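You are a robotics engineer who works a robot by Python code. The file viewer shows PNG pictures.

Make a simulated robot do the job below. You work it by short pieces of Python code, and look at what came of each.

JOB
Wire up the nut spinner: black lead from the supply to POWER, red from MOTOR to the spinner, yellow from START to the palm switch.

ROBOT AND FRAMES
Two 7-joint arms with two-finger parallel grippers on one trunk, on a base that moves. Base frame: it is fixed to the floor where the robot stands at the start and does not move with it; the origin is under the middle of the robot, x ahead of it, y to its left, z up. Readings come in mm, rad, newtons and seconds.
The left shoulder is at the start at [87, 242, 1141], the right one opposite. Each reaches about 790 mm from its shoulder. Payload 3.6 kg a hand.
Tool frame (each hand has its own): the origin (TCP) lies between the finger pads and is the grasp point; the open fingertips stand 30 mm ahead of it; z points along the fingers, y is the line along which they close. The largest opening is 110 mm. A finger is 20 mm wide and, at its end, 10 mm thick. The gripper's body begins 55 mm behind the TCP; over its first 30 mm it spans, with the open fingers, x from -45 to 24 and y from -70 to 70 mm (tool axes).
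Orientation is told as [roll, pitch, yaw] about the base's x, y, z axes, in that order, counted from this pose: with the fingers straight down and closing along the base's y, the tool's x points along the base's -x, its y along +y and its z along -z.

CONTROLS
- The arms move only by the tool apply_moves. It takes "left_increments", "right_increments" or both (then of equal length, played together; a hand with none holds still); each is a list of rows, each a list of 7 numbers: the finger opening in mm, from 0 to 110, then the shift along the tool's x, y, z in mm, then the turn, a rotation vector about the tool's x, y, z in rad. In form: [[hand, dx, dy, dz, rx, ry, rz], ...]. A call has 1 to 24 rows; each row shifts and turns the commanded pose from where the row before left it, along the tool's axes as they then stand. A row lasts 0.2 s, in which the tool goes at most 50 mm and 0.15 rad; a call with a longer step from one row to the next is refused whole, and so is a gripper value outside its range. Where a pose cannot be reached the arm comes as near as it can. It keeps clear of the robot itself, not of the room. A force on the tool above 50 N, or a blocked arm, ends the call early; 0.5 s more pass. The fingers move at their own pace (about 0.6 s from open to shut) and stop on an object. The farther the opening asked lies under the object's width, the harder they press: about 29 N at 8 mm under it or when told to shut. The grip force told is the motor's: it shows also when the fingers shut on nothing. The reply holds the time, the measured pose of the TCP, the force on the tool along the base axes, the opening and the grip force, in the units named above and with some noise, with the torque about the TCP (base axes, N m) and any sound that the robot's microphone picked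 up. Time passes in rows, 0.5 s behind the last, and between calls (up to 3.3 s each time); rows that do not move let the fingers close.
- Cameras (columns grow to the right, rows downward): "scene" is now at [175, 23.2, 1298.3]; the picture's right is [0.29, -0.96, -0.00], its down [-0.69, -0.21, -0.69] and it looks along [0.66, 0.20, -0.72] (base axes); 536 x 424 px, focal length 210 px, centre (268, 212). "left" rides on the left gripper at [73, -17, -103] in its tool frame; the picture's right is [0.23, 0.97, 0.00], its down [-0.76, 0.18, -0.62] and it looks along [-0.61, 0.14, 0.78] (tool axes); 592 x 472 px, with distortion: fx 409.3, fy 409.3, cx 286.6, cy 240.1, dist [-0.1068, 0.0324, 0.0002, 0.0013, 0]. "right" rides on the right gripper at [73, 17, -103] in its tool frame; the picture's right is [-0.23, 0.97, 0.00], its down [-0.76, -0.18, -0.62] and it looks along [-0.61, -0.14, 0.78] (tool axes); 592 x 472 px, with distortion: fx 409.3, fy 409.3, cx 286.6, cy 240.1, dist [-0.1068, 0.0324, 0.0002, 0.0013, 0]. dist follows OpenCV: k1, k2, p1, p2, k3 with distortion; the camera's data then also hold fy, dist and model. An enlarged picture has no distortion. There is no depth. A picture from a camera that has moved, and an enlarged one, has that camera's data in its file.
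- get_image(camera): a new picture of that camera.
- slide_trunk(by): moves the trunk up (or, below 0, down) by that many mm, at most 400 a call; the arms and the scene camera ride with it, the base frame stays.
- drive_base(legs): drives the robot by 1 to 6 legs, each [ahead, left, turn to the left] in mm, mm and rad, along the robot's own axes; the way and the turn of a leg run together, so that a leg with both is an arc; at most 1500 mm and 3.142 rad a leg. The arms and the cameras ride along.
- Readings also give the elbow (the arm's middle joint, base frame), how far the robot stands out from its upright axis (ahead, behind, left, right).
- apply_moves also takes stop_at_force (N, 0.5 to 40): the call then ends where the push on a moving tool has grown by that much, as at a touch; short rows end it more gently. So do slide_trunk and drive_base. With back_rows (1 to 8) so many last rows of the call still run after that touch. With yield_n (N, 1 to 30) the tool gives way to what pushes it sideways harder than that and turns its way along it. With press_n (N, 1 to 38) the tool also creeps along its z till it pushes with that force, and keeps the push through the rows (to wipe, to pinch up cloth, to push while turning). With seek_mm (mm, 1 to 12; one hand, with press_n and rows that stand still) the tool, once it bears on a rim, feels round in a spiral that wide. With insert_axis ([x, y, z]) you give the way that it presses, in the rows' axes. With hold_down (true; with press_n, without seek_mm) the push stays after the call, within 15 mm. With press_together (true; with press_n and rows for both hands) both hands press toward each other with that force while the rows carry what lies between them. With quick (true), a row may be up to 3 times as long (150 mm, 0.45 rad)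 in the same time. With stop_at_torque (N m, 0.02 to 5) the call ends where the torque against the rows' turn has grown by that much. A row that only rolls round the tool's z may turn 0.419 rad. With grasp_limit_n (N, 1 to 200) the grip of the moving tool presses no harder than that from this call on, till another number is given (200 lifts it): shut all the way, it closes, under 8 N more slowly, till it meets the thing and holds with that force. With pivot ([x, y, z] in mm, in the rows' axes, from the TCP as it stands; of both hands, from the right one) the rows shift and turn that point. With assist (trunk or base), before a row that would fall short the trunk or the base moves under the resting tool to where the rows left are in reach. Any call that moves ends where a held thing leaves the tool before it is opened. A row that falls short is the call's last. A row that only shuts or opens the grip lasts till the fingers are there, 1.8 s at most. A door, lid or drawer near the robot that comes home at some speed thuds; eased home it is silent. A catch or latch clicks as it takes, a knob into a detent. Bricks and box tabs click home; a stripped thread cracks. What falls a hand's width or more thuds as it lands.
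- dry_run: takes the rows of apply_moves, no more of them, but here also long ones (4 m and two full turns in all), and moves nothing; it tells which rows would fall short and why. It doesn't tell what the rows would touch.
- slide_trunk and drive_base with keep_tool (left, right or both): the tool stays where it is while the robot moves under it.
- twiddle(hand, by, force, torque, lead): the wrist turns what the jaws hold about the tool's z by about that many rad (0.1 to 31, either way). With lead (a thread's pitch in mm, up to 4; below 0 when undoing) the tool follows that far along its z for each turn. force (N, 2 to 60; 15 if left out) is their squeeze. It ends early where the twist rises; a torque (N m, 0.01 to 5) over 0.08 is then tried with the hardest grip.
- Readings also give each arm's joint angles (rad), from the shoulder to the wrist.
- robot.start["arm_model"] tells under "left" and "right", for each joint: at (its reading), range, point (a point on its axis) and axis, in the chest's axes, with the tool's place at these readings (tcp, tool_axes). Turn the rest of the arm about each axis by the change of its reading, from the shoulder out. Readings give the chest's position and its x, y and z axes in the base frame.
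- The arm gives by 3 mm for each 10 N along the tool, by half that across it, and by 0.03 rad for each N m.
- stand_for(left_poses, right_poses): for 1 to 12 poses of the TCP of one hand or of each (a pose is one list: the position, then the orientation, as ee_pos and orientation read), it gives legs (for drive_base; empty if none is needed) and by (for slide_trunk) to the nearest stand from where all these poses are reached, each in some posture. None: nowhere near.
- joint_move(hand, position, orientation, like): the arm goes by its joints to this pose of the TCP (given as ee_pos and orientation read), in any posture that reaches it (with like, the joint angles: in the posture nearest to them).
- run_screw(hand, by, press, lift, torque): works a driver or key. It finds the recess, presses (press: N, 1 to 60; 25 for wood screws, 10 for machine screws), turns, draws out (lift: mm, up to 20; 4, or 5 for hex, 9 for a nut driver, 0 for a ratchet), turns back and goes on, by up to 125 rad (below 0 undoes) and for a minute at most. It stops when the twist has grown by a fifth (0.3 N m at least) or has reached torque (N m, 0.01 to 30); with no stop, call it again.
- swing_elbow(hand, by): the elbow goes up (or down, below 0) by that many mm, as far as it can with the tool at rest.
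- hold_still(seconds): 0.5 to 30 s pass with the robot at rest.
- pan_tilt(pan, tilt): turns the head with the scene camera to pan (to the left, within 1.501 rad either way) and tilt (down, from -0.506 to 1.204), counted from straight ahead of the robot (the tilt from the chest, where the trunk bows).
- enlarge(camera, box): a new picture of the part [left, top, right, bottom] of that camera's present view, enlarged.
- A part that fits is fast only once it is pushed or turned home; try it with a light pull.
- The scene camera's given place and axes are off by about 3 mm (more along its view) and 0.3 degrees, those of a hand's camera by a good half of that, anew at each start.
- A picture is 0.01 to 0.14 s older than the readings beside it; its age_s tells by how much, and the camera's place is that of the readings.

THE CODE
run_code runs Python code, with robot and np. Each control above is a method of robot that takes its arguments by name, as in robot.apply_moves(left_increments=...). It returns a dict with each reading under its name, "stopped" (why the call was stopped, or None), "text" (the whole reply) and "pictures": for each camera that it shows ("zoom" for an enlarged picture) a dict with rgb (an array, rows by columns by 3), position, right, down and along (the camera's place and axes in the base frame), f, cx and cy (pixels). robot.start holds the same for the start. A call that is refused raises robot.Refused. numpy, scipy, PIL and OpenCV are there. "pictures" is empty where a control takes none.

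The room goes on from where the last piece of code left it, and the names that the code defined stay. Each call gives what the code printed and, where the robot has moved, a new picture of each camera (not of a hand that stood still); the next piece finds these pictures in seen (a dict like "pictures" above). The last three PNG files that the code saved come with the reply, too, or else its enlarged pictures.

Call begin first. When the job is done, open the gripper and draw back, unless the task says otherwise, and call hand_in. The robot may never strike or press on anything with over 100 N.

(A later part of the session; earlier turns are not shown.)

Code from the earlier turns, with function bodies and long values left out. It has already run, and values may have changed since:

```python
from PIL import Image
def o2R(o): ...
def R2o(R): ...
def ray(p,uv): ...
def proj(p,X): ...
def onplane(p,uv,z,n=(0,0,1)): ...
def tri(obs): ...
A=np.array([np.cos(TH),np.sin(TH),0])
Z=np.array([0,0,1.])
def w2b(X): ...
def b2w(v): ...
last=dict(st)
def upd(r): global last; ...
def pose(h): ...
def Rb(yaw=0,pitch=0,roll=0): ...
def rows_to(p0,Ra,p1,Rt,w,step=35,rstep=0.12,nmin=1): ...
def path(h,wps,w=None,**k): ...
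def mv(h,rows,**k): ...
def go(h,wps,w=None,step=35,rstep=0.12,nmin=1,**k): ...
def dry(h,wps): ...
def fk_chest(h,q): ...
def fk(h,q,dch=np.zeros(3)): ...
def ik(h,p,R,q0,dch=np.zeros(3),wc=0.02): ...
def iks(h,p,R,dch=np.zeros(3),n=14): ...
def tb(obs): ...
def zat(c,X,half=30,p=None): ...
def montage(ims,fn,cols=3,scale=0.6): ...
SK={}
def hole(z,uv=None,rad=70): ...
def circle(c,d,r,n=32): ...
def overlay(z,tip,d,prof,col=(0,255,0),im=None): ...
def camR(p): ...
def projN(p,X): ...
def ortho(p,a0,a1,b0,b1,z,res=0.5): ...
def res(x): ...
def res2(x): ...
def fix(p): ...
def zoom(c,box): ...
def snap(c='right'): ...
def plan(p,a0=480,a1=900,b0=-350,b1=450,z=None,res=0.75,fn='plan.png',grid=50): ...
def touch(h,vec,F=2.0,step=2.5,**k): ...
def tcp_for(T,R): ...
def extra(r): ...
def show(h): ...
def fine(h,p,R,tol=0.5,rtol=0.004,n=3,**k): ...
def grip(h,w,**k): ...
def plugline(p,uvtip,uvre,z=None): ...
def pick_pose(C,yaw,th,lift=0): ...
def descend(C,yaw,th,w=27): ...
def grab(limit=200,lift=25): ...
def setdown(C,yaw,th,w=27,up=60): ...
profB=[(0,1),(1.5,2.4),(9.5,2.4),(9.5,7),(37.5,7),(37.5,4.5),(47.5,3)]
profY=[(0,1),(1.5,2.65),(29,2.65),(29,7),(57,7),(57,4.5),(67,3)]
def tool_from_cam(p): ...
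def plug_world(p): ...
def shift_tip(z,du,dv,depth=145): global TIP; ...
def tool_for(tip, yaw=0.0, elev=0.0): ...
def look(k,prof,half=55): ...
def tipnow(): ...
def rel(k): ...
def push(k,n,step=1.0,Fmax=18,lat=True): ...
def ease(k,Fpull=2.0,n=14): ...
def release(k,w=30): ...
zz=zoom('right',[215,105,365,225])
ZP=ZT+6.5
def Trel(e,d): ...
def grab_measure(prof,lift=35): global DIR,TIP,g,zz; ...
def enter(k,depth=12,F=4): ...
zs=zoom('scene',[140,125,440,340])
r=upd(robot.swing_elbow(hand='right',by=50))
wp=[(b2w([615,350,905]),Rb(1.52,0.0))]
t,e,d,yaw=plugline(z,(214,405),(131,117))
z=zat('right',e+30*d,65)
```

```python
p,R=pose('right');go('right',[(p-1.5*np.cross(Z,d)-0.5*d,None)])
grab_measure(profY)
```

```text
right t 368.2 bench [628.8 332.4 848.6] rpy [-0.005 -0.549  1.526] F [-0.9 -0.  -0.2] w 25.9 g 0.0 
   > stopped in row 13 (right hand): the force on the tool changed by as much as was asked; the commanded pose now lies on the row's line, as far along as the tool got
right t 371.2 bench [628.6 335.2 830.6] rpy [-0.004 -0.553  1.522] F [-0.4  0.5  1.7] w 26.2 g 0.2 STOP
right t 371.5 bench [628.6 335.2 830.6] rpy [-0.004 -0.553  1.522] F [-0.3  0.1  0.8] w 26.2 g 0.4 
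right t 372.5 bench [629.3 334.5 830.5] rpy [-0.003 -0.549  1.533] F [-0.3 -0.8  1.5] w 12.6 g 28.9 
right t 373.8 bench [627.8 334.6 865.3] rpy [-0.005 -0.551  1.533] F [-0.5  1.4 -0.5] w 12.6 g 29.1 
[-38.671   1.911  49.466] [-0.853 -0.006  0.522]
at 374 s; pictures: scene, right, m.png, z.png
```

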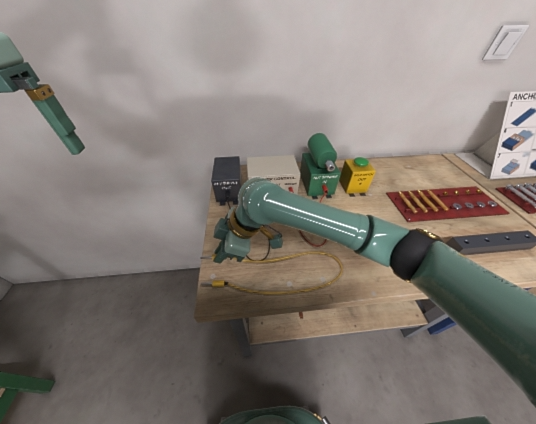

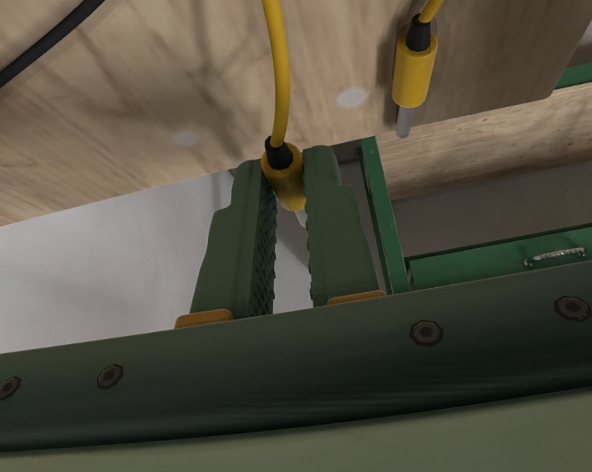

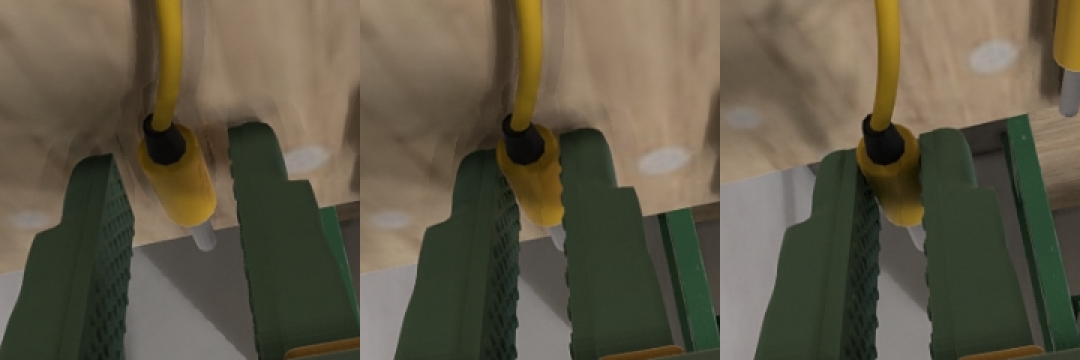

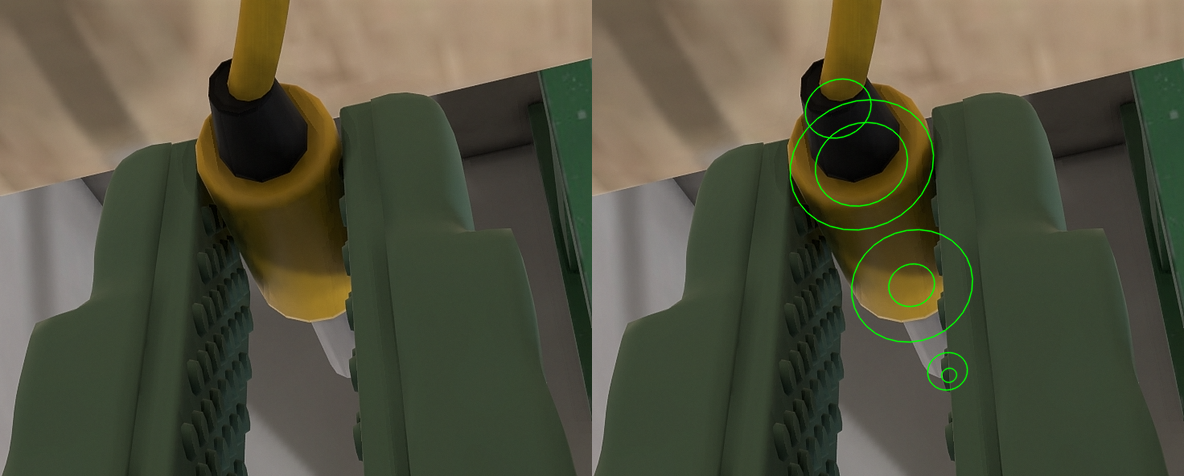

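```python
shift_tip(zz,-2,-16)
SK['palm']=b2w([873.0,-122.6,845.0])
wpY=[tool_for(b2w([674,362,960]),1.2),tool_for(b2w([741,223,1050]),0.7),tool_for(b2w([776,33,1060]),0.2),tool_for(b2w([797,-100,960]),0.0),tool_for(b2w([820,-122,855]),0.0)]
dry('right',wpY+[tool_for(SK['palm']+30*A)])
go('right',wpY[:1],step=15,rstep=0.08);s1=snap('scene')
go('right',wpY[1:2],step=15,rstep=0.08);s2_=snap('scene')
montage([s1['rgb'][130:340,150:430],s2_['rgb'][130:340,150:430]],'m.png',cols=2,scale=2)
```

```text
TIP [-37.368   0.645  50.495]
every row is in reach
right t 376.1 bench [654.4 308.2 984.3] rpy [-0.003 -0.544  1.195] F [-0.1 -0.8 -0.1] w 12.6 g 29.4 
right t 378.7 bench [ 696.8  184.6 1072.4] rpy [ 0.    -0.546  0.702] F [-0.6 -0.2 -0.7] w 12.6 g 28.5
at 379 s; pictures: scene, right, m.png
```

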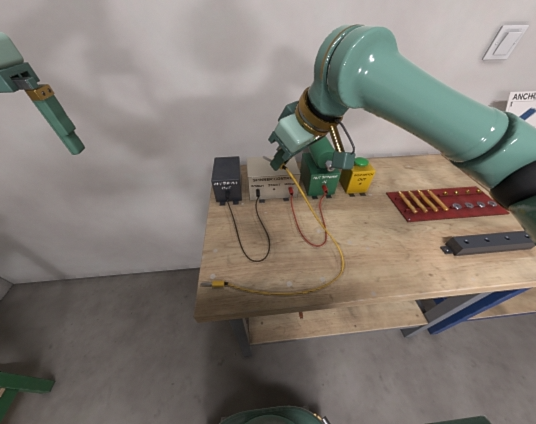

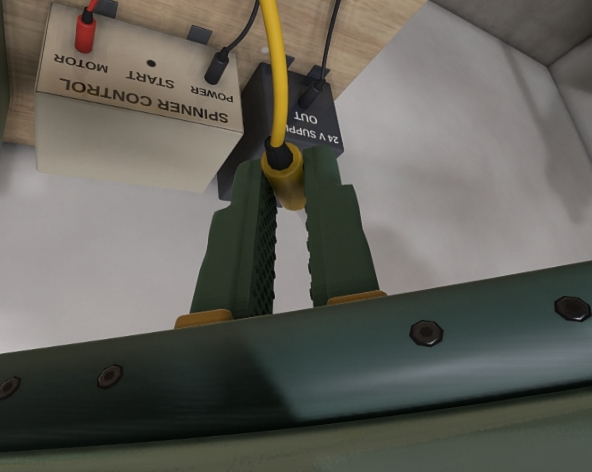

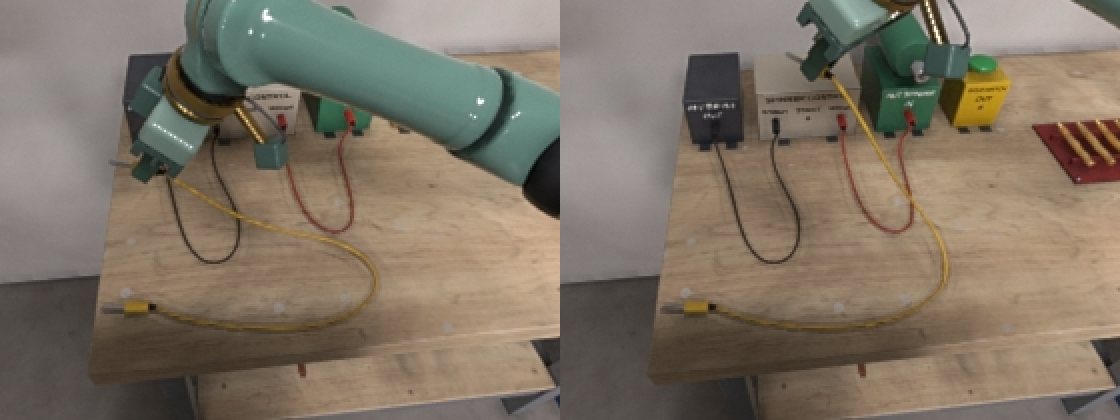

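```python
ims=[]
for w_ in wpY[2:4]:
    go('right',[w_],step=15,rstep=0.08);ims.append(snap('scene')['rgb'][130:340,150:430])
montage(ims,'m.png',cols=2,scale=2)
```

```text
right t 381.5 bench [ 719.    20.3 1083.7] rpy [ 0.002 -0.55   0.197] F [ 0.9 -0.6  0.6] w 12.6 g 28.8 
right t 384.4 bench [ 740.  -100.5  983.5] rpy [ 0.004 -0.55   0.004] F [-0.1 -0.1 -0.1] w 12.6 g 29.1
at 384 s; pictures: scene, right, m.png
```

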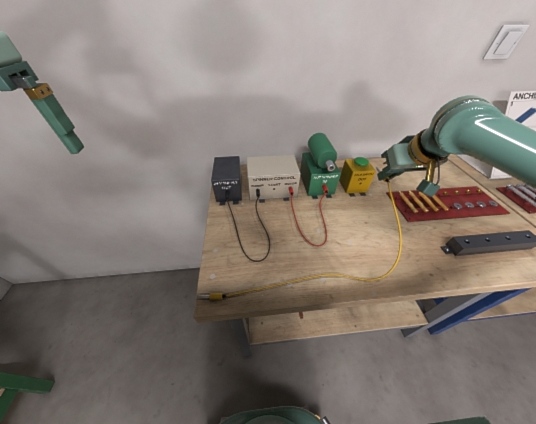

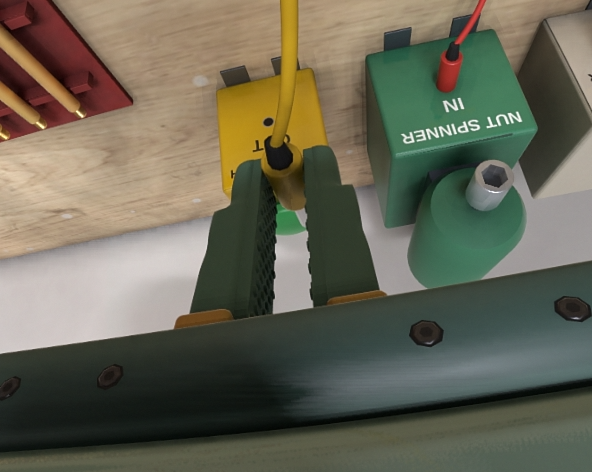

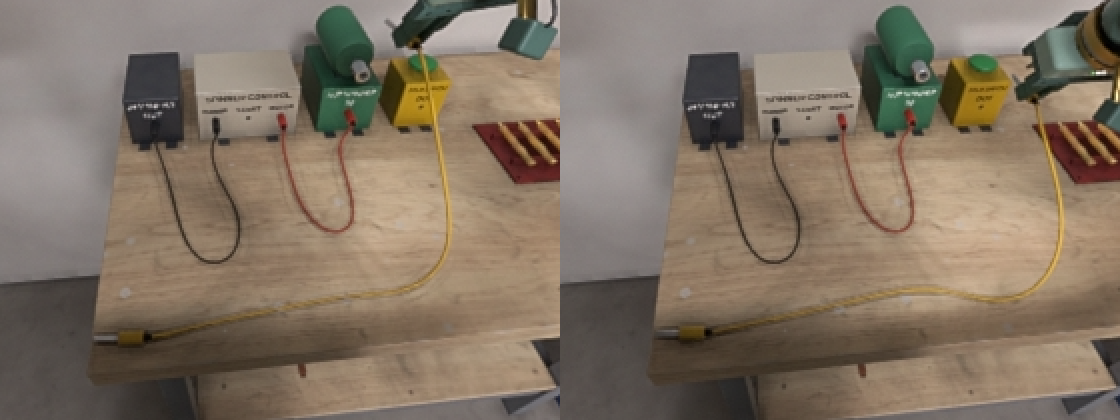

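```python
ims=[]
for w_ in [tool_for(b2w([820,-150,930]),0.0),tool_for(b2w([830,-150,880]),0.0),tool_for(b2w([840,-125,850]),0.0)]:
    go('right',[w_],step=10,rstep=0.08);s=snap('scene');ims.append(s['rgb'][130:340,150:430])
    m=s['rgb'][270:320,190:226].astype(int);mk=(m[...,0]>120)&(m[...,2]<0.45*m[...,0]);yy,xx=np.nonzero(mk)
    c=w2b(onplane(s,(xx.mean()+190,yy.mean()+270),ZP));print('free plug',c)
    if c[0]<525: break
montage(ims,'m.png',cols=2,scale=2)
```

```text
right t 386.4 bench [ 761.3 -150.5  953.5] rpy [-0.006 -0.548  0.001] F [0.2 0.3 0.8] w 12.6 g 29.1 
code64:6: RuntimeWarning: Mean of empty slice.
  c=w2b(onplane(s,(xx.mean()+190,yy.mean()+270),ZP));print('free plug',c)
numpy/_core/_methods.py:144: RuntimeWarning: invalid value encountered in scalar divide
  ret = ret.dtype.type(ret / rcount)
free plug [nan nan nan]
right t 388.2 bench [ 770.9 -149.5  904.2] rpy [ 0.005 -0.547 -0.002] F [ 0.   0.1 -0.1] w 12.6 g 29.0 
free plug [602.679 352.335 807.2  ]
right t 389.6 bench [ 783.1 -127.5  873.8] rpy [ 0.004 -0.555 -0.004] F [ 1.   0.4 -1. ] w 12.6 g 29.4 
free plug [602.803 352.346 807.2  ]
at 390 s; pictures: scene, right, m.png
```

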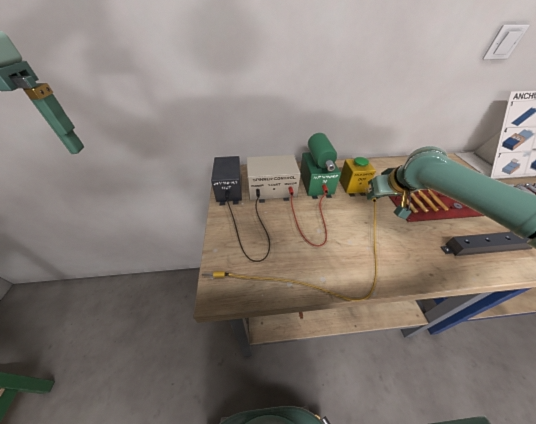

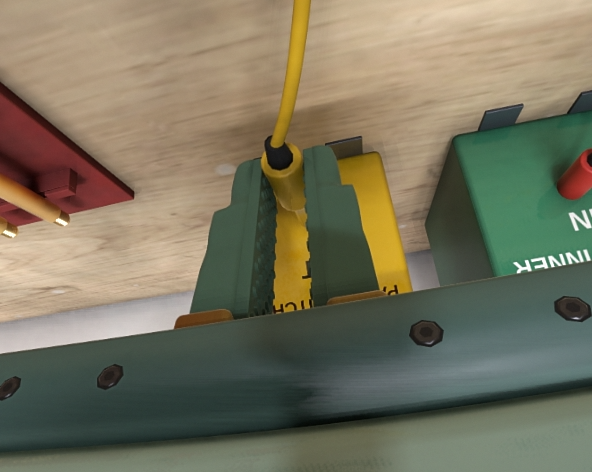

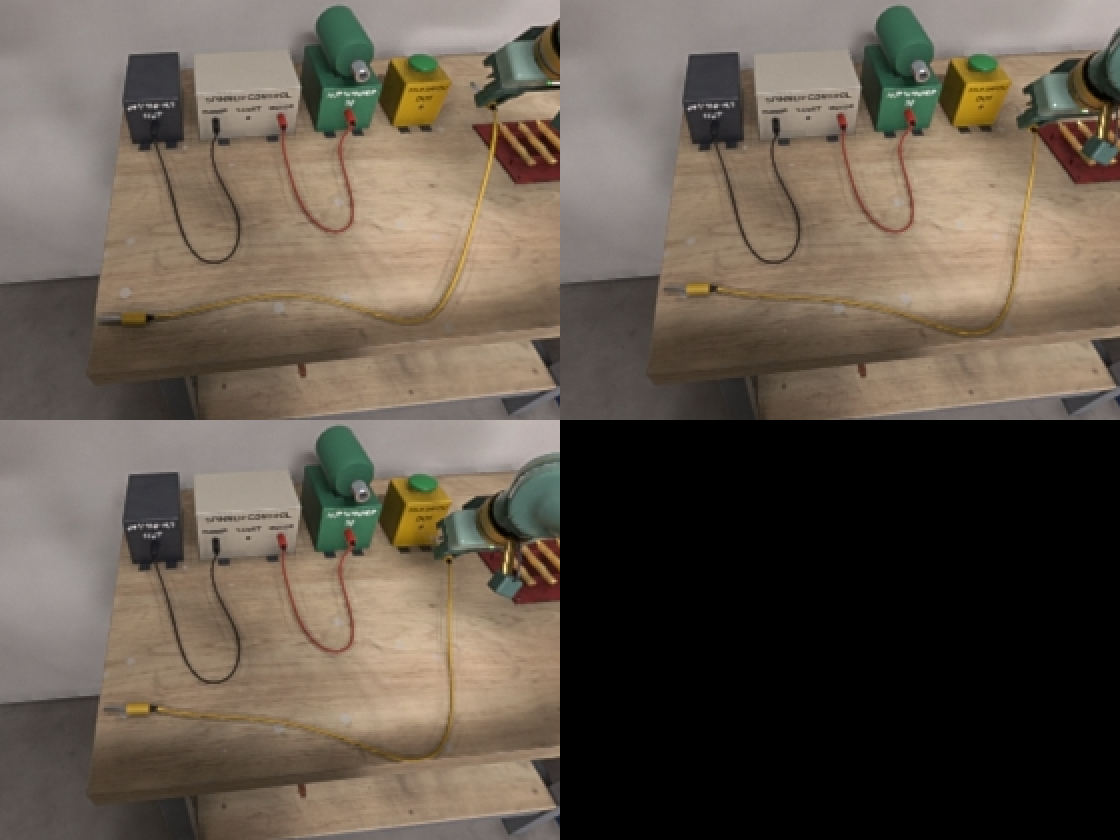

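```python
go('right',[tool_for(SK['palm']-18*A)],step=6)
z,im=look('palm',profY,70);montage([z['rgb'],im],'m.png',cols=2,scale=0.9)
```

```text
right t 390.6 bench [ 795.8 -122.3  868.9] rpy [-0.007 -0.552  0.005] F [-0.4  0.1 -0.3] w 12.6 g 28.5 
tip-socket (bench) [-19.1   0.7  -0.3] dir [ 1.    -0.002  0.002]
at 391 s; pictures: scene, right, m.png
```

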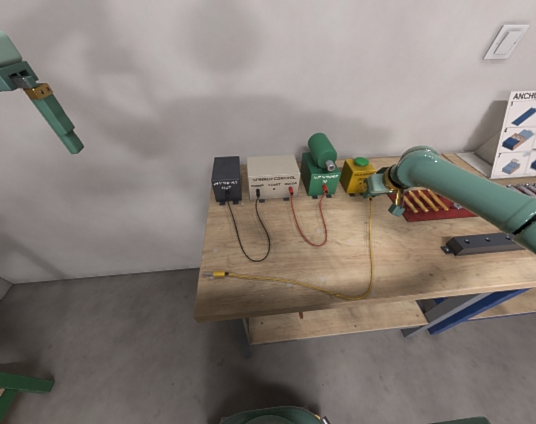

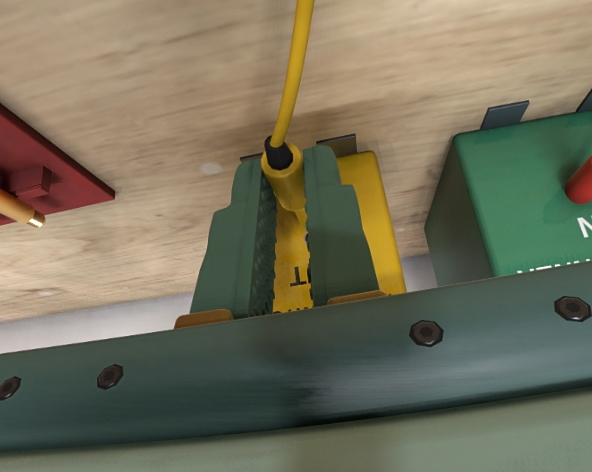

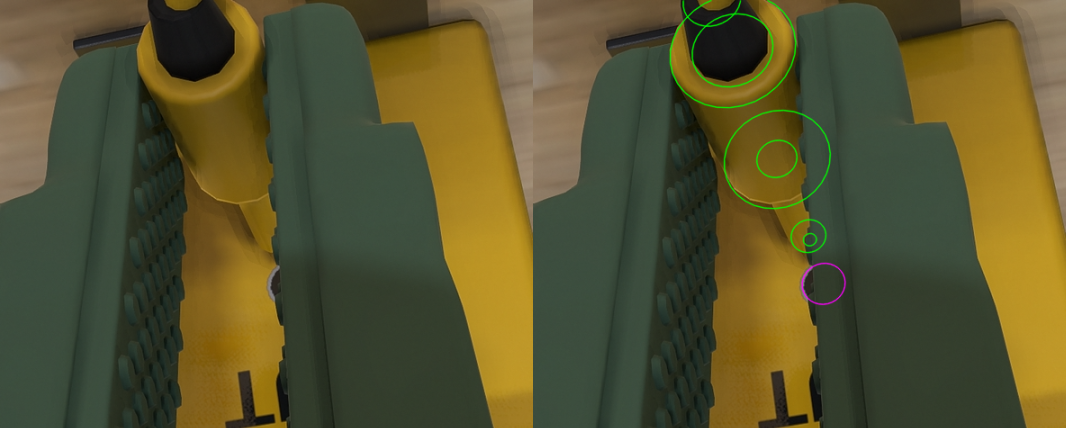

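```python
SK['palm']=b2w([873.0,-122.9,845.0])
v=enter('palm')
if v[0]>6: push('palm',26,1.2,15.5)
```

```text
tip-socket [-19.1   1.   -0.3] dir [ 1.    -0.002  0.002]
right t 391.9 bench [ 809.6 -124.4  867.3] rpy [-0.006 -0.549  0.001] F [ 0.4  0.2 -0.8] w 12.6 g 28.7 
tip-socket [-3.5 -1.  -1.3] dir [ 1.    -0.     0.002]
right t 392.6 bench [ 810.9 -123.4  867. ] rpy [-0.006 -0.551  0.002] F [ 0.1 -0.5  0.5] w 12.6 g 29.4 
tip-socket [-3.8  0.1 -0.3] dir [ 1.    -0.001  0.002]
right t 396.1 bench [ 822.8 -121.   869.5] rpy [-0.007 -0.546  0.003] F [-1.7 -0.2 -1.5] w 12.6 g 28.9 
tip-socket [ 9.9 -0.4 -0.5] dir [ 1.    -0.001 -0.003]
0 tip [10.4  1.1  0.1] F [-3.8  0.9 -1.1] Tq [0.007 0.141 0.03 ] w 12.6
1 tip [10.9  1.1  0.2] F [-3.9  1.2 -1.5] Tq [0.009 0.151 0.04 ] w 12.6
2 tip [12.2  0.8  0.3] F [-3.8  0.4 -1. ] Tq [0.007 0.09  0.01 ] w 12.6
3 tip [14.7  0.5  0.1] F [-2.7  0.6 -0.2] Tq [ 0.055  0.071 -0.01 ] w 12.6
4 tip [16.   0.   1.4] F [-2.5  0.2 -1.8] Tq [0.017 0.088 0.05 ] w 12.6
5 tip [16.5  0.1  1.4] F [-3.5  0.7 -0.2] Tq [0.023 0.118 0.07 ] w 12.6
6 tip [15.6  0.4  0.8] F [-5.7  1.9 -0.9] Tq [0.066 0.181 0.1  ] w 12.6
7 tip [16.   0.4  0.8] F [-6.9  2.1  0. ] Tq [0.038 0.196 0.11 ] w 12.6
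8 tip [17.6  0.3 -0.3] F [-9.   1.6 -1.2] Tq [0.05  0.204 0.03 ] w 12.6
9 tip [18.9  0.7  0.5] F [-10.1   0.3   2. ] Tq [0.038 0.196 0.05 ] w 12.6
10 tip [20.1  0.2 -1.4] F [-9.1  2.1  0.6] Tq [0.064 0.171 0.05 ] w 12.6
11 tip [20.7  0.1 -1.4] F [-8.7  1.   1. ] Tq [0.019 0.149 0.04 ] w 12.6
12 tip [24.7  0.4  0.6] F [-9.4  0.2  0.3] Tq [-0.037  0.231 -0.01 ] w 12.6
13 tip [25.2  0.9  0.5] F [-8.5 -0.5 -0.1] Tq [ 0.019  0.2   -0.04 ] w 12.6
14 tip [23.9 -0.2 -0.8] F [-9.8  0.5 -0.4] Tq [ 0.007  0.243 -0.01 ] w 12.6
15 tip [26.6  1.6 -0.6] F [-9.6  0.1 -1.2] Tq [-0.027  0.229  0.   ] w 12.6
   > heard: snap
16 tip [27.1  0.4  0.1] F [-9.3  1.6 -1.1] Tq [-0.005  0.235  0.04 ] w 12.6
17 tip [27.2  0.3  0.2] F [-9.5 -0.2 -0.6] Tq [-0.013  0.247  0.   ] w 12.6
18 tip [28.6  0.6  0.4] F [-11.2  -0.4  -1.2] Tq [-0.017  0.278 -0.03 ] w 12.6
19 tip [29.7  0.4 -0. ] F [-13.5   0.6  -0.4] Tq [ 0.012  0.273 -0.01 ] w 12.6
20 tip [29.7  0.5 -0.1] F [-15.7   0.7   0.8] Tq [0.036 0.288 0.01 ] w 12.6
at 415 s; pictures: scene, right
```

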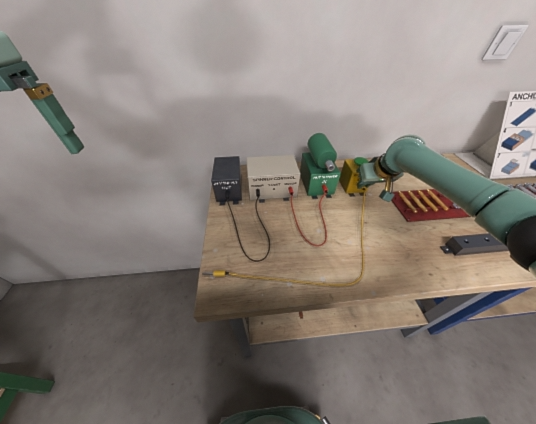

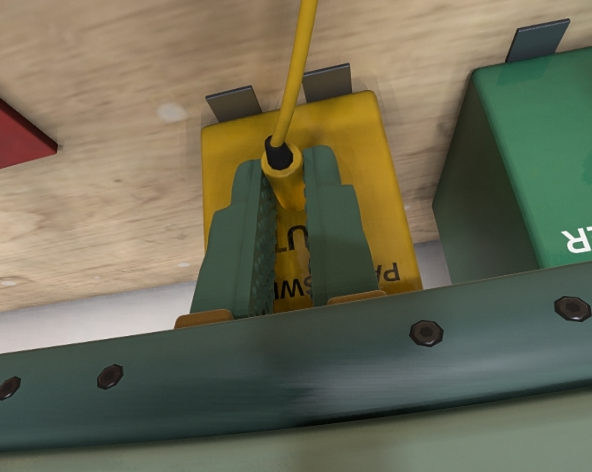

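```python
ease('palm')
release('palm',w=28)
wp=[(b2w([740,-110,935]),Rb(0,-0.5)),(b2w([640,150,950]),Rb(0.9,-0.2)),(b2w([598,350,905]),Rb(1.52,0.0))]
dry('right',wp)
go('right',wp[:1],step=20);pp=snap()
go('right',wp[1:],w=60);upd(robot.hold_still(seconds=0.5));print(last['right_joint angles'])
z=zat('right',b2w([600,360,ZP]),90);montage([pp['rgb'],z['rgb']],'z.png',cols=2,scale=1)
```

```text
0 tip [29.7  0.4 -0.1] F [-7.8  1.2 -0.6] Tq [0.002 0.275 0.01 ] w 12.6
0 tip [28.7 -0.5  0.1] F [-1.6 -0.6 -2.3] Tq [-0.007  0.124 -0.02 ] w 12.6
0 tip [29.6  0.1  0.3] F [ 1.4  0.1 -1.4] Tq [-0.024  0.035  0.   ] w 12.6
0 tip [28.4  0.   0.7] F [ 3.5 -0.1 -0.9] Tq [-0.013 -0.069 -0.04 ] w 12.6
0 tip [30.   0.8 -1.6] F [-1.7  0.2  0.2] Tq [ 0.008  0.039 -0.01 ] w 12.6
1 tip [30.   0.8 -1.7] F [-2.1  0.9 -1.8] Tq [0.037 0.085 0.   ] w 12.6
2 tip [30.   0.7 -0.3] F [-8.   1.2  0.1] Tq [0.07  0.149 0.05 ] w 12.6
0 tip [30.  -0.   0.6] F [-1.9 -0.5 -1. ] Tq [ 0.002  0.061 -0.03 ] w 12.6
right t 423.3 bench [ 844.4 -122.4  868.8] rpy [-0.008 -0.545  0.001] F [-0.2 -0.3 -0.6] w 27.7 g 0.0 
right t 424.7 bench [ 822.9 -123.1  898.4] rpy [-0.006 -0.546  0.003] F [-1.   0.8  0.2] w 27.7 g 0.1 
every row is in reach
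right t 426.0 bench [ 737.7 -111.1  936.7] rpy [-0.008 -0.501  0.   ] F [-0.5 -0.7  0.5] w 27.7 g 0.1 
right t 429.2 bench [598.8 350.6 908.5] rpy [0.001 0.    1.525] F [-0.1  0.2  0.4] w 59.7 g 0.1 
[1.55, -0.056, -1.454, 1.45, 2.032, -2.051, 0.642]
at 430 s; pictures: scene, right, z.png
```

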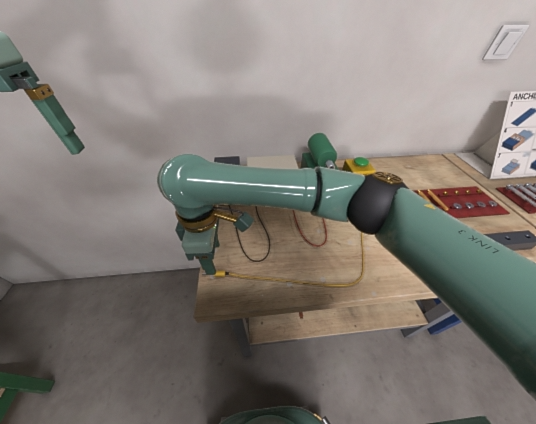

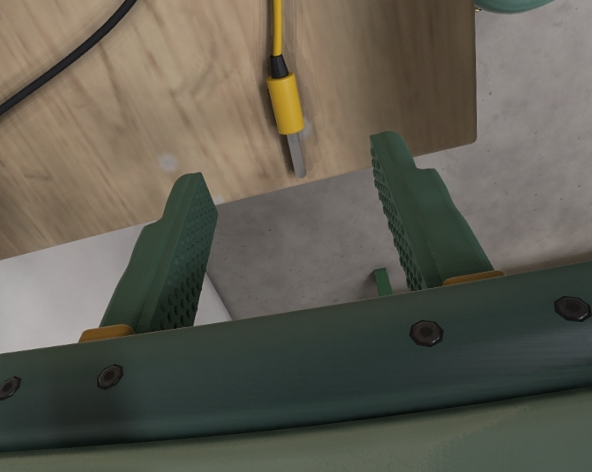

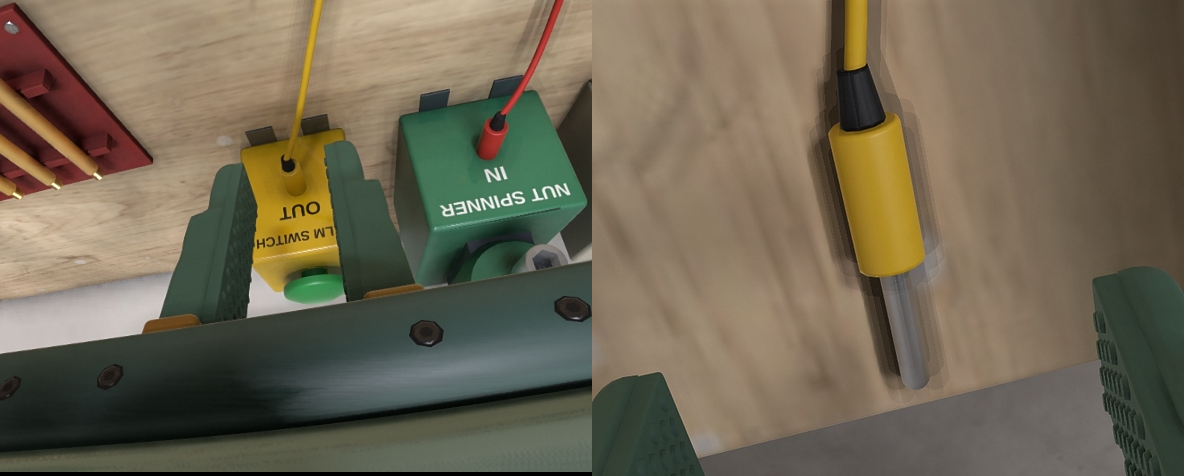

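```python
t,e,d,yaw=plugline(z,(916-592,385),(854-592,69))
descend(e+23*d,yaw,0.55,w=26)
v=Trel(e,d)
z=zat('right',e+30*d,65)
Image.fromarray(overlay(z,e+67*d,d,profY)).save('z.png')
```

```text
tip [602.7 392.5 807.2] rear [596.9 326.2 807.2] len 66.6 yaw 1.484
right t 431.2 bench [599.4 333.8 861.1] rpy [-0.001 -0.555  1.477] F [-0.9  0.6  0.3] w 25.6 g 0.0 
right t 432.0 bench [596.3 334.7 847.2] rpy [ 0.001 -0.544  1.484] F [-0.8  0.5 -0.7] w 25.6 g 0.0 
right t 432.7 bench [597.9 333.8 848.9] rpy [ 0.005 -0.551  1.485] F [ 0.6  0.2 -0.6] w 25.6 g 0.1 
T rel plug [23.4  0.3 22.9]
at 433 s; pictures: scene, right, z.png
```

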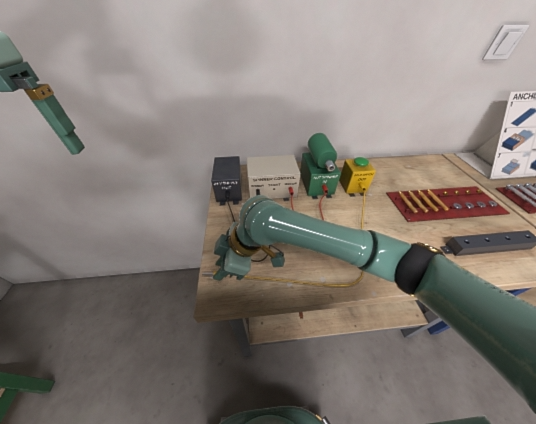

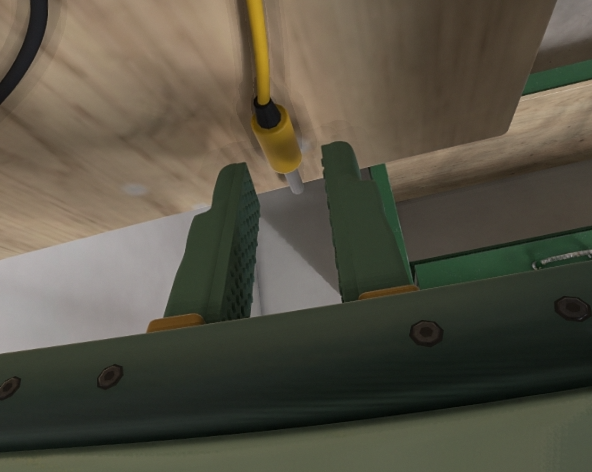

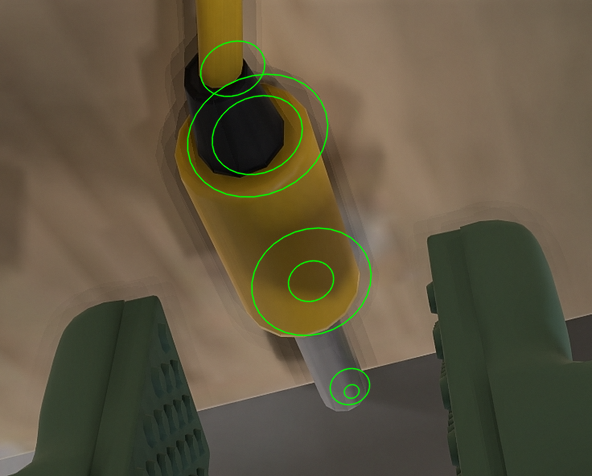

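```python
p,R=pose('right');go('right',[(p-1.5*np.cross(Z,d),None)])
grab_measure(profY)
```

```text
right t 433.3 bench [598.3 334.1 849.2] rpy [ 0.005 -0.553  1.485] F [-0.7  0.9  0. ] w 25.6 g 0.0 
   > stopped in row 14 (right hand): the force on the tool changed by as much as was asked; the commanded pose now lies on the row's line, as far along as the tool got
right t 436.6 bench [596.4 332.5 830.5] rpy [ 0.003 -0.553  1.485] F [0.8 0.5 0.9] w 25.7 g 0.0 STOP
right t 436.9 bench [597.3 332.5 830.8] rpy [ 0.005 -0.551  1.485] F [-0.6 -0.3 -0.9] w 26.0 g 0.0 
right t 437.9 bench [596.8 332.6 831.3] rpy [ 0.005 -0.551  1.485] F [-0.3 -0.5  0.3] w 12.3 g 29.2 
right t 439.2 bench [598.8 333.1 867.6] rpy [ 0.005 -0.551  1.485] F [-0.6  0.2  0. ] w 12.3 g 28.7 
[-39.252   0.779  52.45 ] [-0.851 -0.003  0.524]
at 439 s; pictures: scene, right, m.png, z.png
```

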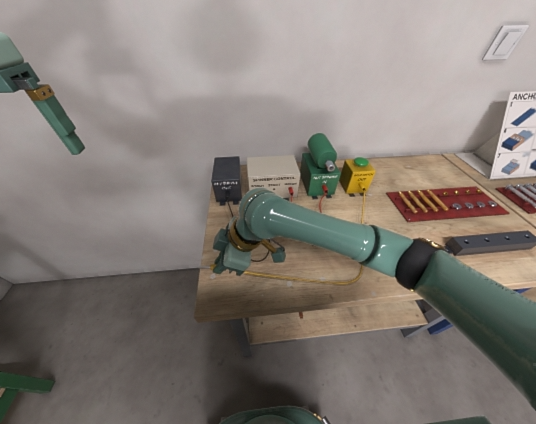

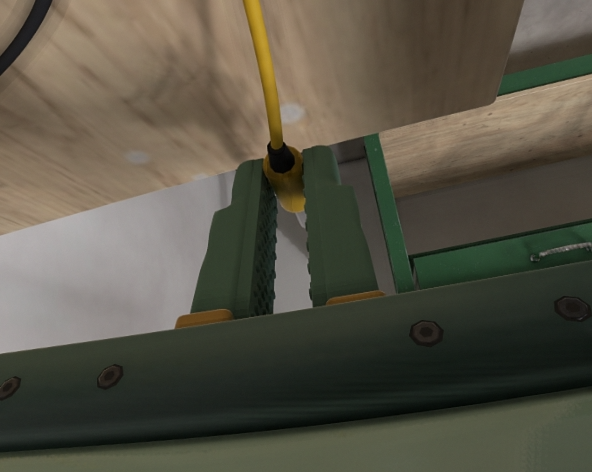

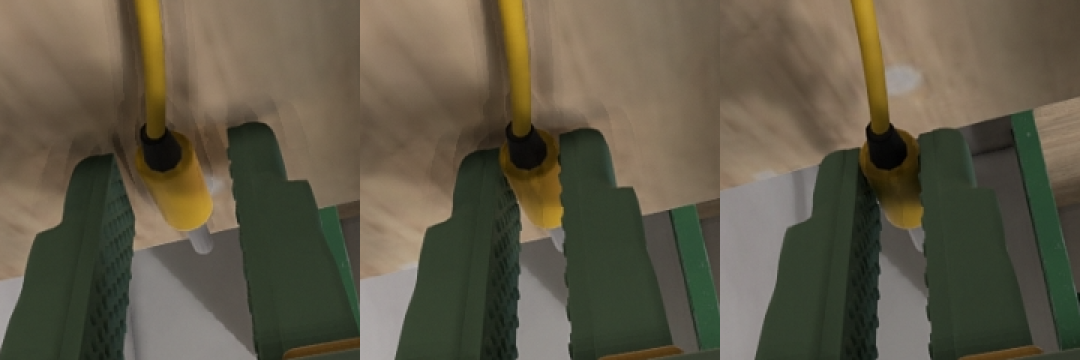

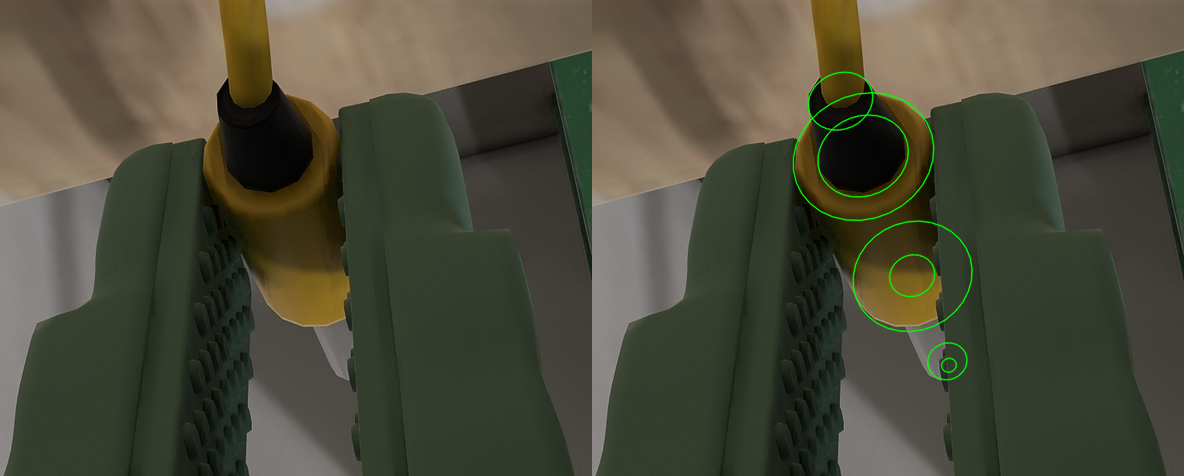

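```python
SK['start']=b2w([873.0,177.7,845.3])
wp=[tool_for(b2w([690,370,920]),1.2),tool_for(b2w([775,260,930]),0.6),tool_for(b2w([810,180,885]),0.05),tool_for(b2w([830,178,850]),0.0)]
dry('right',wp+[tool_for(SK['start']+30*A)])
go('right',wp,step=12,rstep=0.07)
go('right',[tool_for(SK['start']-20*A)],step=6)
z,im=look('start',profY,70);montage([z['rgb'],im],'m.png',cols=2,scale=0.9)
```

```text
every row is in reach
right t 446.1 bench [768.2 178.3 871.2] rpy [ 0.001 -0.552  0.004] F [-0.1  0.4 -1.1] w 12.0 g 29.0 
right t 447.2 bench [792.8 177.3 870.9] rpy [-0.001 -0.555 -0.005] F [-0.1  0.2  0.4] w 12.0 g 29.6 
tip-socket (bench) [-20.2  -1.    2.3] dir [ 1.    -0.006  0.005]
at 447 s; pictures: scene, right, m.png
```

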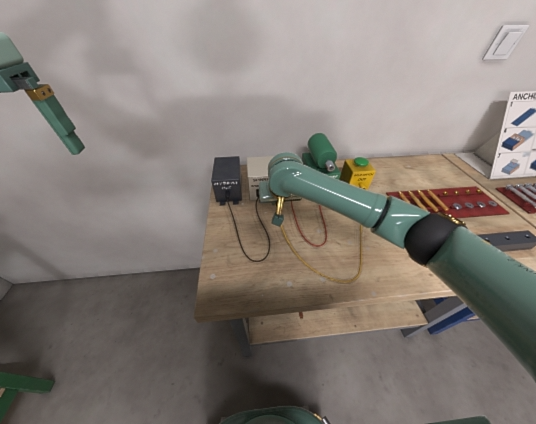

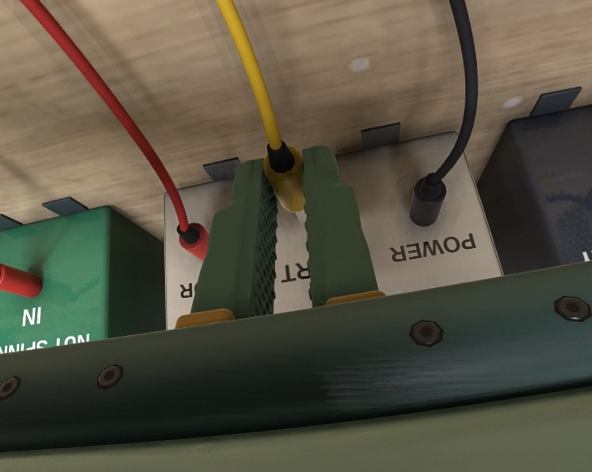

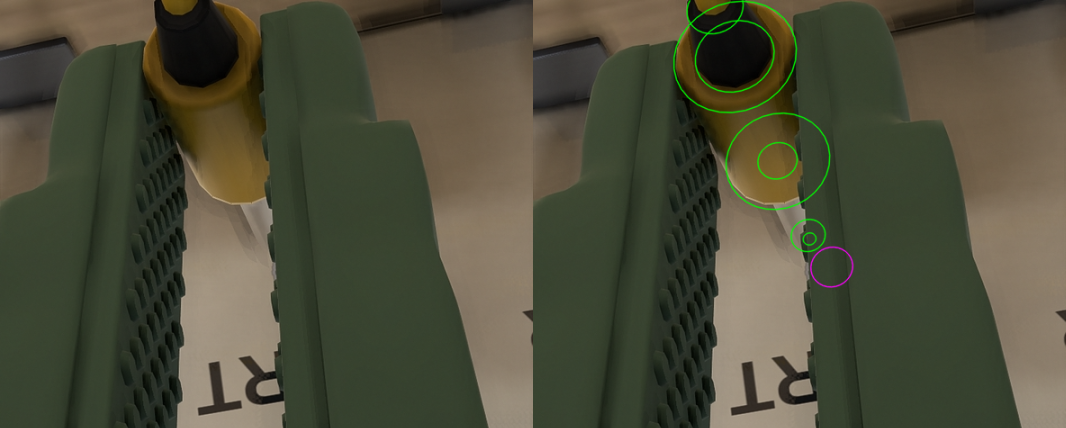

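```python
v=enter('start')
z,im=look('start',profY,70);montage([z['rgb'],im],'m.png',cols=2,scale=0.9)
if v[0]>6: push('start',26,1.2,15.5)
```

```text
tip-socket [-20.2  -1.    2.3] dir [ 1.    -0.006  0.005]
right t 448.8 bench [809.1 179.7 867.3] rpy [-0.001 -0.555 -0.005] F [ 0.1  0.2 -0.1] w 12.0 g 28.9 
tip-socket [-4.4  2.4 -2.7] dir [ 1.    -0.006  0.004]
right t 449.5 bench [809.2 178.  868.4] rpy [-0.001 -0.555 -0.007] F [ 0.4  0.8 -0.4] w 12.0 g 28.8 
tip-socket [-2.5  0.2 -0.2] dir [ 1.    -0.005  0.005]
   > stopped in row 9 (right hand): the force on the tool changed by as much as was asked; the commanded pose now lies on the row's line, as far along as the tool got
right t 451.9 bench [813.6 175.9 870.1] rpy [ 0.002 -0.554 -0.002] F [-1.7  2.   0.2] w 12.0 g 29.2 STOP
tip-socket [-0.  -1.5  0.6] dir [ 1.    -0.     0.002]
tip-socket (bench) [-0.  -1.5  0.6] dir [ 1.    -0.     0.002]
at 452 s; pictures: scene, right, m.png
```

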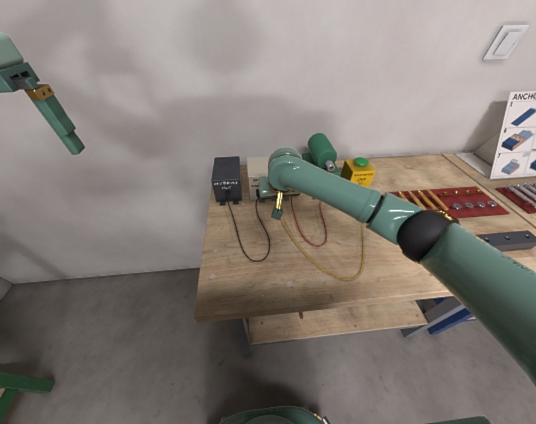

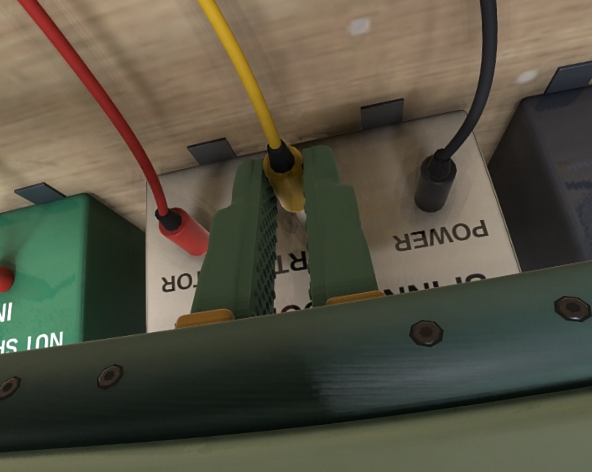

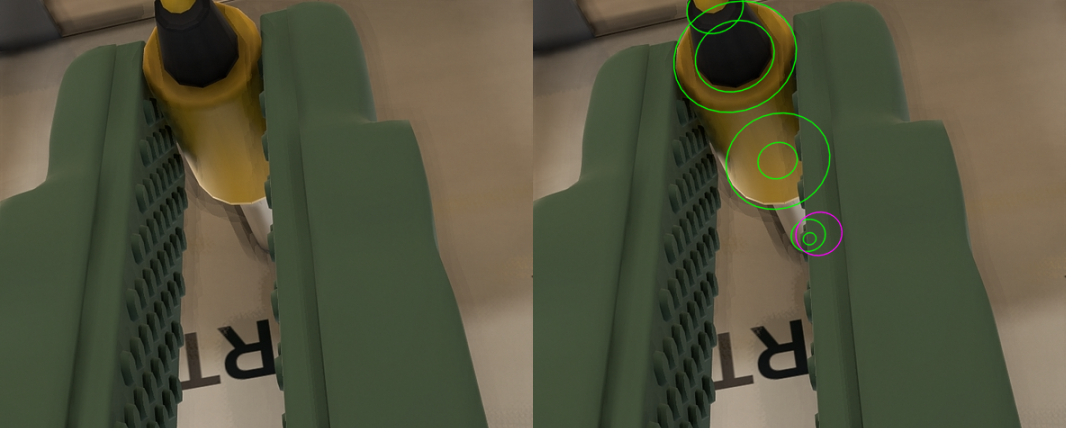

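```python
go('right',[(pose('right')[0]+b2w([-0.5,1.7,-0.4]),None)]);rel('start')
touch('right',b2w([12,0,0]),F=4,step=1.0);v=rel('start')
if v[0]>6: push('start',26,1.2,15.5)
```

```text
right t 452.5 bench [813.6 177.3 869.5] rpy [-0.    -0.554 -0.004] F [ 0.2  0.2 -0.5] w 12.0 g 29.2 
tip-socket [ 0.8 -0.7 -0.5] dir [ 1.    -0.002  0.001]
   > stopped in row 12 (right hand): the force on the tool changed by as much as was asked; the commanded pose now lies on the row's line, as far along as the tool got
right t 455.3 bench [823.3 177.8 869.1] rpy [-0.    -0.554 -0.004] F [-1.5  1.   0.4] w 12.0 g 28.9 STOP
tip-socket [11.   0.9 -0.1] dir [ 1.    -0.001 -0.001]
0 tip [10.7 -0.3 -0. ] F [-4.2 -0.  -1.2] Tq [0.001 0.163 0.03 ] w 12.0
1 tip [14.2  0.4 -0.2] F [-3.4  0.6 -1.1] Tq [-0.01   0.104  0.02 ] w 12.0
2 tip [15.3 -0.  -0.3] F [-3.3  0.  -0.1] Tq [-0.01   0.053  0.01 ] w 12.0
3 tip [14.   0.3 -0.1] F [-3.1  0.6 -0.7] Tq [0.035 0.126 0.01 ] w 12.0
4 tip [15.3 -0.3 -0.1] F [-2.8  0.7 -2.1] Tq [-0.024  0.137  0.05 ] w 12.0
5 tip [17.  -0.5 -0.1] F [-3.   0.4 -0.1] Tq [-0.002  0.041 -0.04 ] w 12.0
6 tip [17.5 -0.5 -0.7] F [-5.6 -0.4 -0.6] Tq [-0.031  0.21  -0.01 ] w 12.0
7 tip [18.  -0.6 -0.6] F [-6.1 -1.2 -0.4] Tq [-0.036  0.129 -0.07 ] w 12.0
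8 tip [18.1 -0.5 -0.6] F [-6.4 -0.9  0.1] Tq [-0.007  0.124 -0.05 ] w 12.0
9 tip [19.1  1.3  0.3] F [-9.6 -0.8 -1.2] Tq [-0.033  0.251 -0.01 ] w 12.0
10 tip [21.1  0.1 -0. ] F [-8.8 -1.3  0.5] Tq [-0.05   0.213 -0.04 ] w 12.0
11 tip [21.7 -1.   0.2] F [-8.7 -1.1 -0.1] Tq [ 0.001  0.163 -0.08 ] w 12.3
12 tip [23.7 -0.5 -0.5] F [-9.2  0.7 -1.3] Tq [-0.015  0.237 -0.04 ] w 12.3
13 tip [24.4 -0.7  1. ] F [-9.3 -2.4  0.3] Tq [-0.011  0.206 -0.09 ] w 12.3
14 tip [24.7 -0.5  1.3] F [-8.9 -0.2 -1. ] Tq [-0.023  0.249  0.01 ] w 12.3
15 tip [26.9  0.3  0.4] F [-8.8 -0.2 -1.2] Tq [-0.048  0.223 -0.05 ] w 12.3
16 tip [27.8  0.7  0.4] F [-9.  -1.1 -1.4] Tq [-0.017  0.278 -0.01 ] w 12.3
   > heard: snap
17 tip [30.1 -0.6  0.1] F [-9.5  0.9 -0.4] Tq [0.005 0.233 0.04 ] w 12.3
18 tip [30.3  0.4  0.4] F [-9.2 -1.8 -1.4] Tq [ 0.007  0.243 -0.02 ] w 12.3
19 tip [30.3 -0.8 -0.8] F [-15.9  -2.   -0.8] Tq [-0.059  0.327 -0.02 ] w 12.3
at 473 s; pictures: scene, right
```

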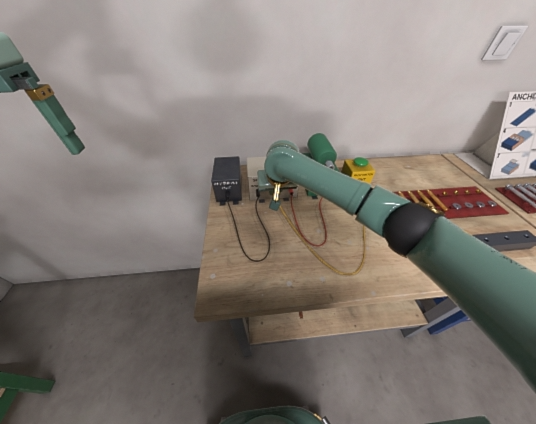

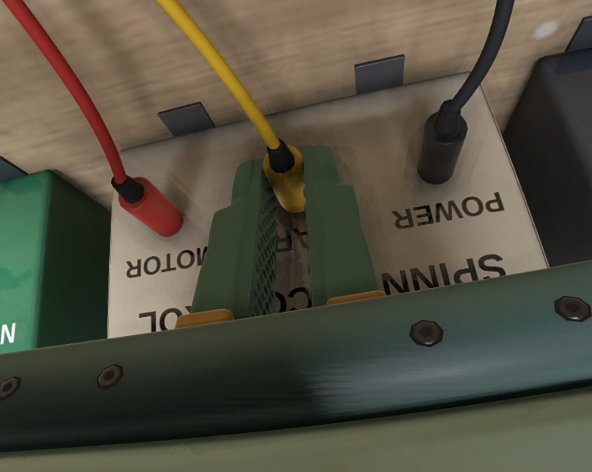

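```python
ease('start')
release('start',w=26)
go('right',[(b2w([760,178,950]),Rb(0,-0.45))],step=15)
grip('right',110)
ims=[]
for pos,pit,ks in [([790,270,985],-0.05,['sup','pow']),([790,165,985],-0.05,['start','motor']),([775,20,1010],-0.05,['spin']),([790,-120,985],-0.05,['palm'])]:
    wp=[(b2w(pos),Rb(0,pit))]
    go('right',wp,step=25);upd(robot.hold_still(seconds=0.5));p=snap()
    for k in ks:
        z=zat('right',SK[k]-15*A,42,p)
        prof=profB if k in('sup','pow') else profY;L=prof[2][0]
        ims.append(overlay(z,SK[k]+L*A,A,[prof[3],prof[4],prof[6]]))
montage(ims,'m.png',cols=3,scale=0.65)
```

```text
0 tip [29.7 -2.   0.6] F [-7.5 -0.3 -2.2] Tq [-0.044  0.192 -0.04 ] w 12.3
0 tip [30.1  0.1  0.3] F [-0.7  0.9 -2.7] Tq [0.027 0.086 0.08 ] w 12.3
0 tip [30.2  0.2  0.3] F [ 2.7  2.4 -2.5] Tq [0.019 0.098 0.07 ] w 12.3
0 tip [30.2  0.1  0.3] F [ 1.7  0.4 -2.6] Tq [0.009 0.1   0.06 ] w 12.3
1 tip [29.2 -0.  -0.5] F [-5.1 -1.4 -2. ] Tq [-0.016  0.125 -0.01 ] w 12.3
2 tip [29.2 -0.8  0.7] F [-8.  -1.1 -2.7] Tq [0.001 0.214 0.   ] w 12.3
0 tip [29.6  0.1  0.4] F [-2.2  1.9 -5.4] Tq [0.03  0.208 0.05 ] w 12.3
right t 481.0 bench [841.2 178.2 870.8] rpy [ 0.005 -0.543 -0.001] F [-0.2  0.1 -0.3] w 26.1 g 0.0 
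right t 482.4 bench [819.3 176.4 900.5] rpy [ 0.002 -0.552 -0.009] F [-0.3 -0.6  0.4] w 26.1 g 0.1 
right t 484.0 bench [760.3 177.9 950.3] rpy [ 0.003 -0.45  -0.003] F [-0.   0.8 -0.4] w 26.1 g 0.0 
right t 485.1 bench [759.4 178.1 948.8] rpy [ 0.004 -0.448 -0.002] F [ 0.1  0.5 -0.1] w 109.9 g 0.1 
right t 486.6 bench [789.8 270.7 985.1] rpy [-0.009 -0.05   0.   ] F [-0.   0.8  0.1] w 109.9 g 0.0 
right t 488.5 bench [791.8 167.5 983.9] rpy [ 0.006 -0.05   0.007] F [-0.3 -0.7 -0.3] w 109.9 g 0.1 
right t 490.9 bench [ 772.9   18.4 1008.7] rpy [ 0.004 -0.051 -0.   ] F [ 0.1  0.2 -0.5] w 109.9 g 0.1 
right t 493.0 bench [ 791.5 -121.3  987.3] rpy [-0.001 -0.047  0.   ] F [-1.   0.5  0. ] w 109.9 g 0.0
at 493 s; pictures: scene, right, m.png
```

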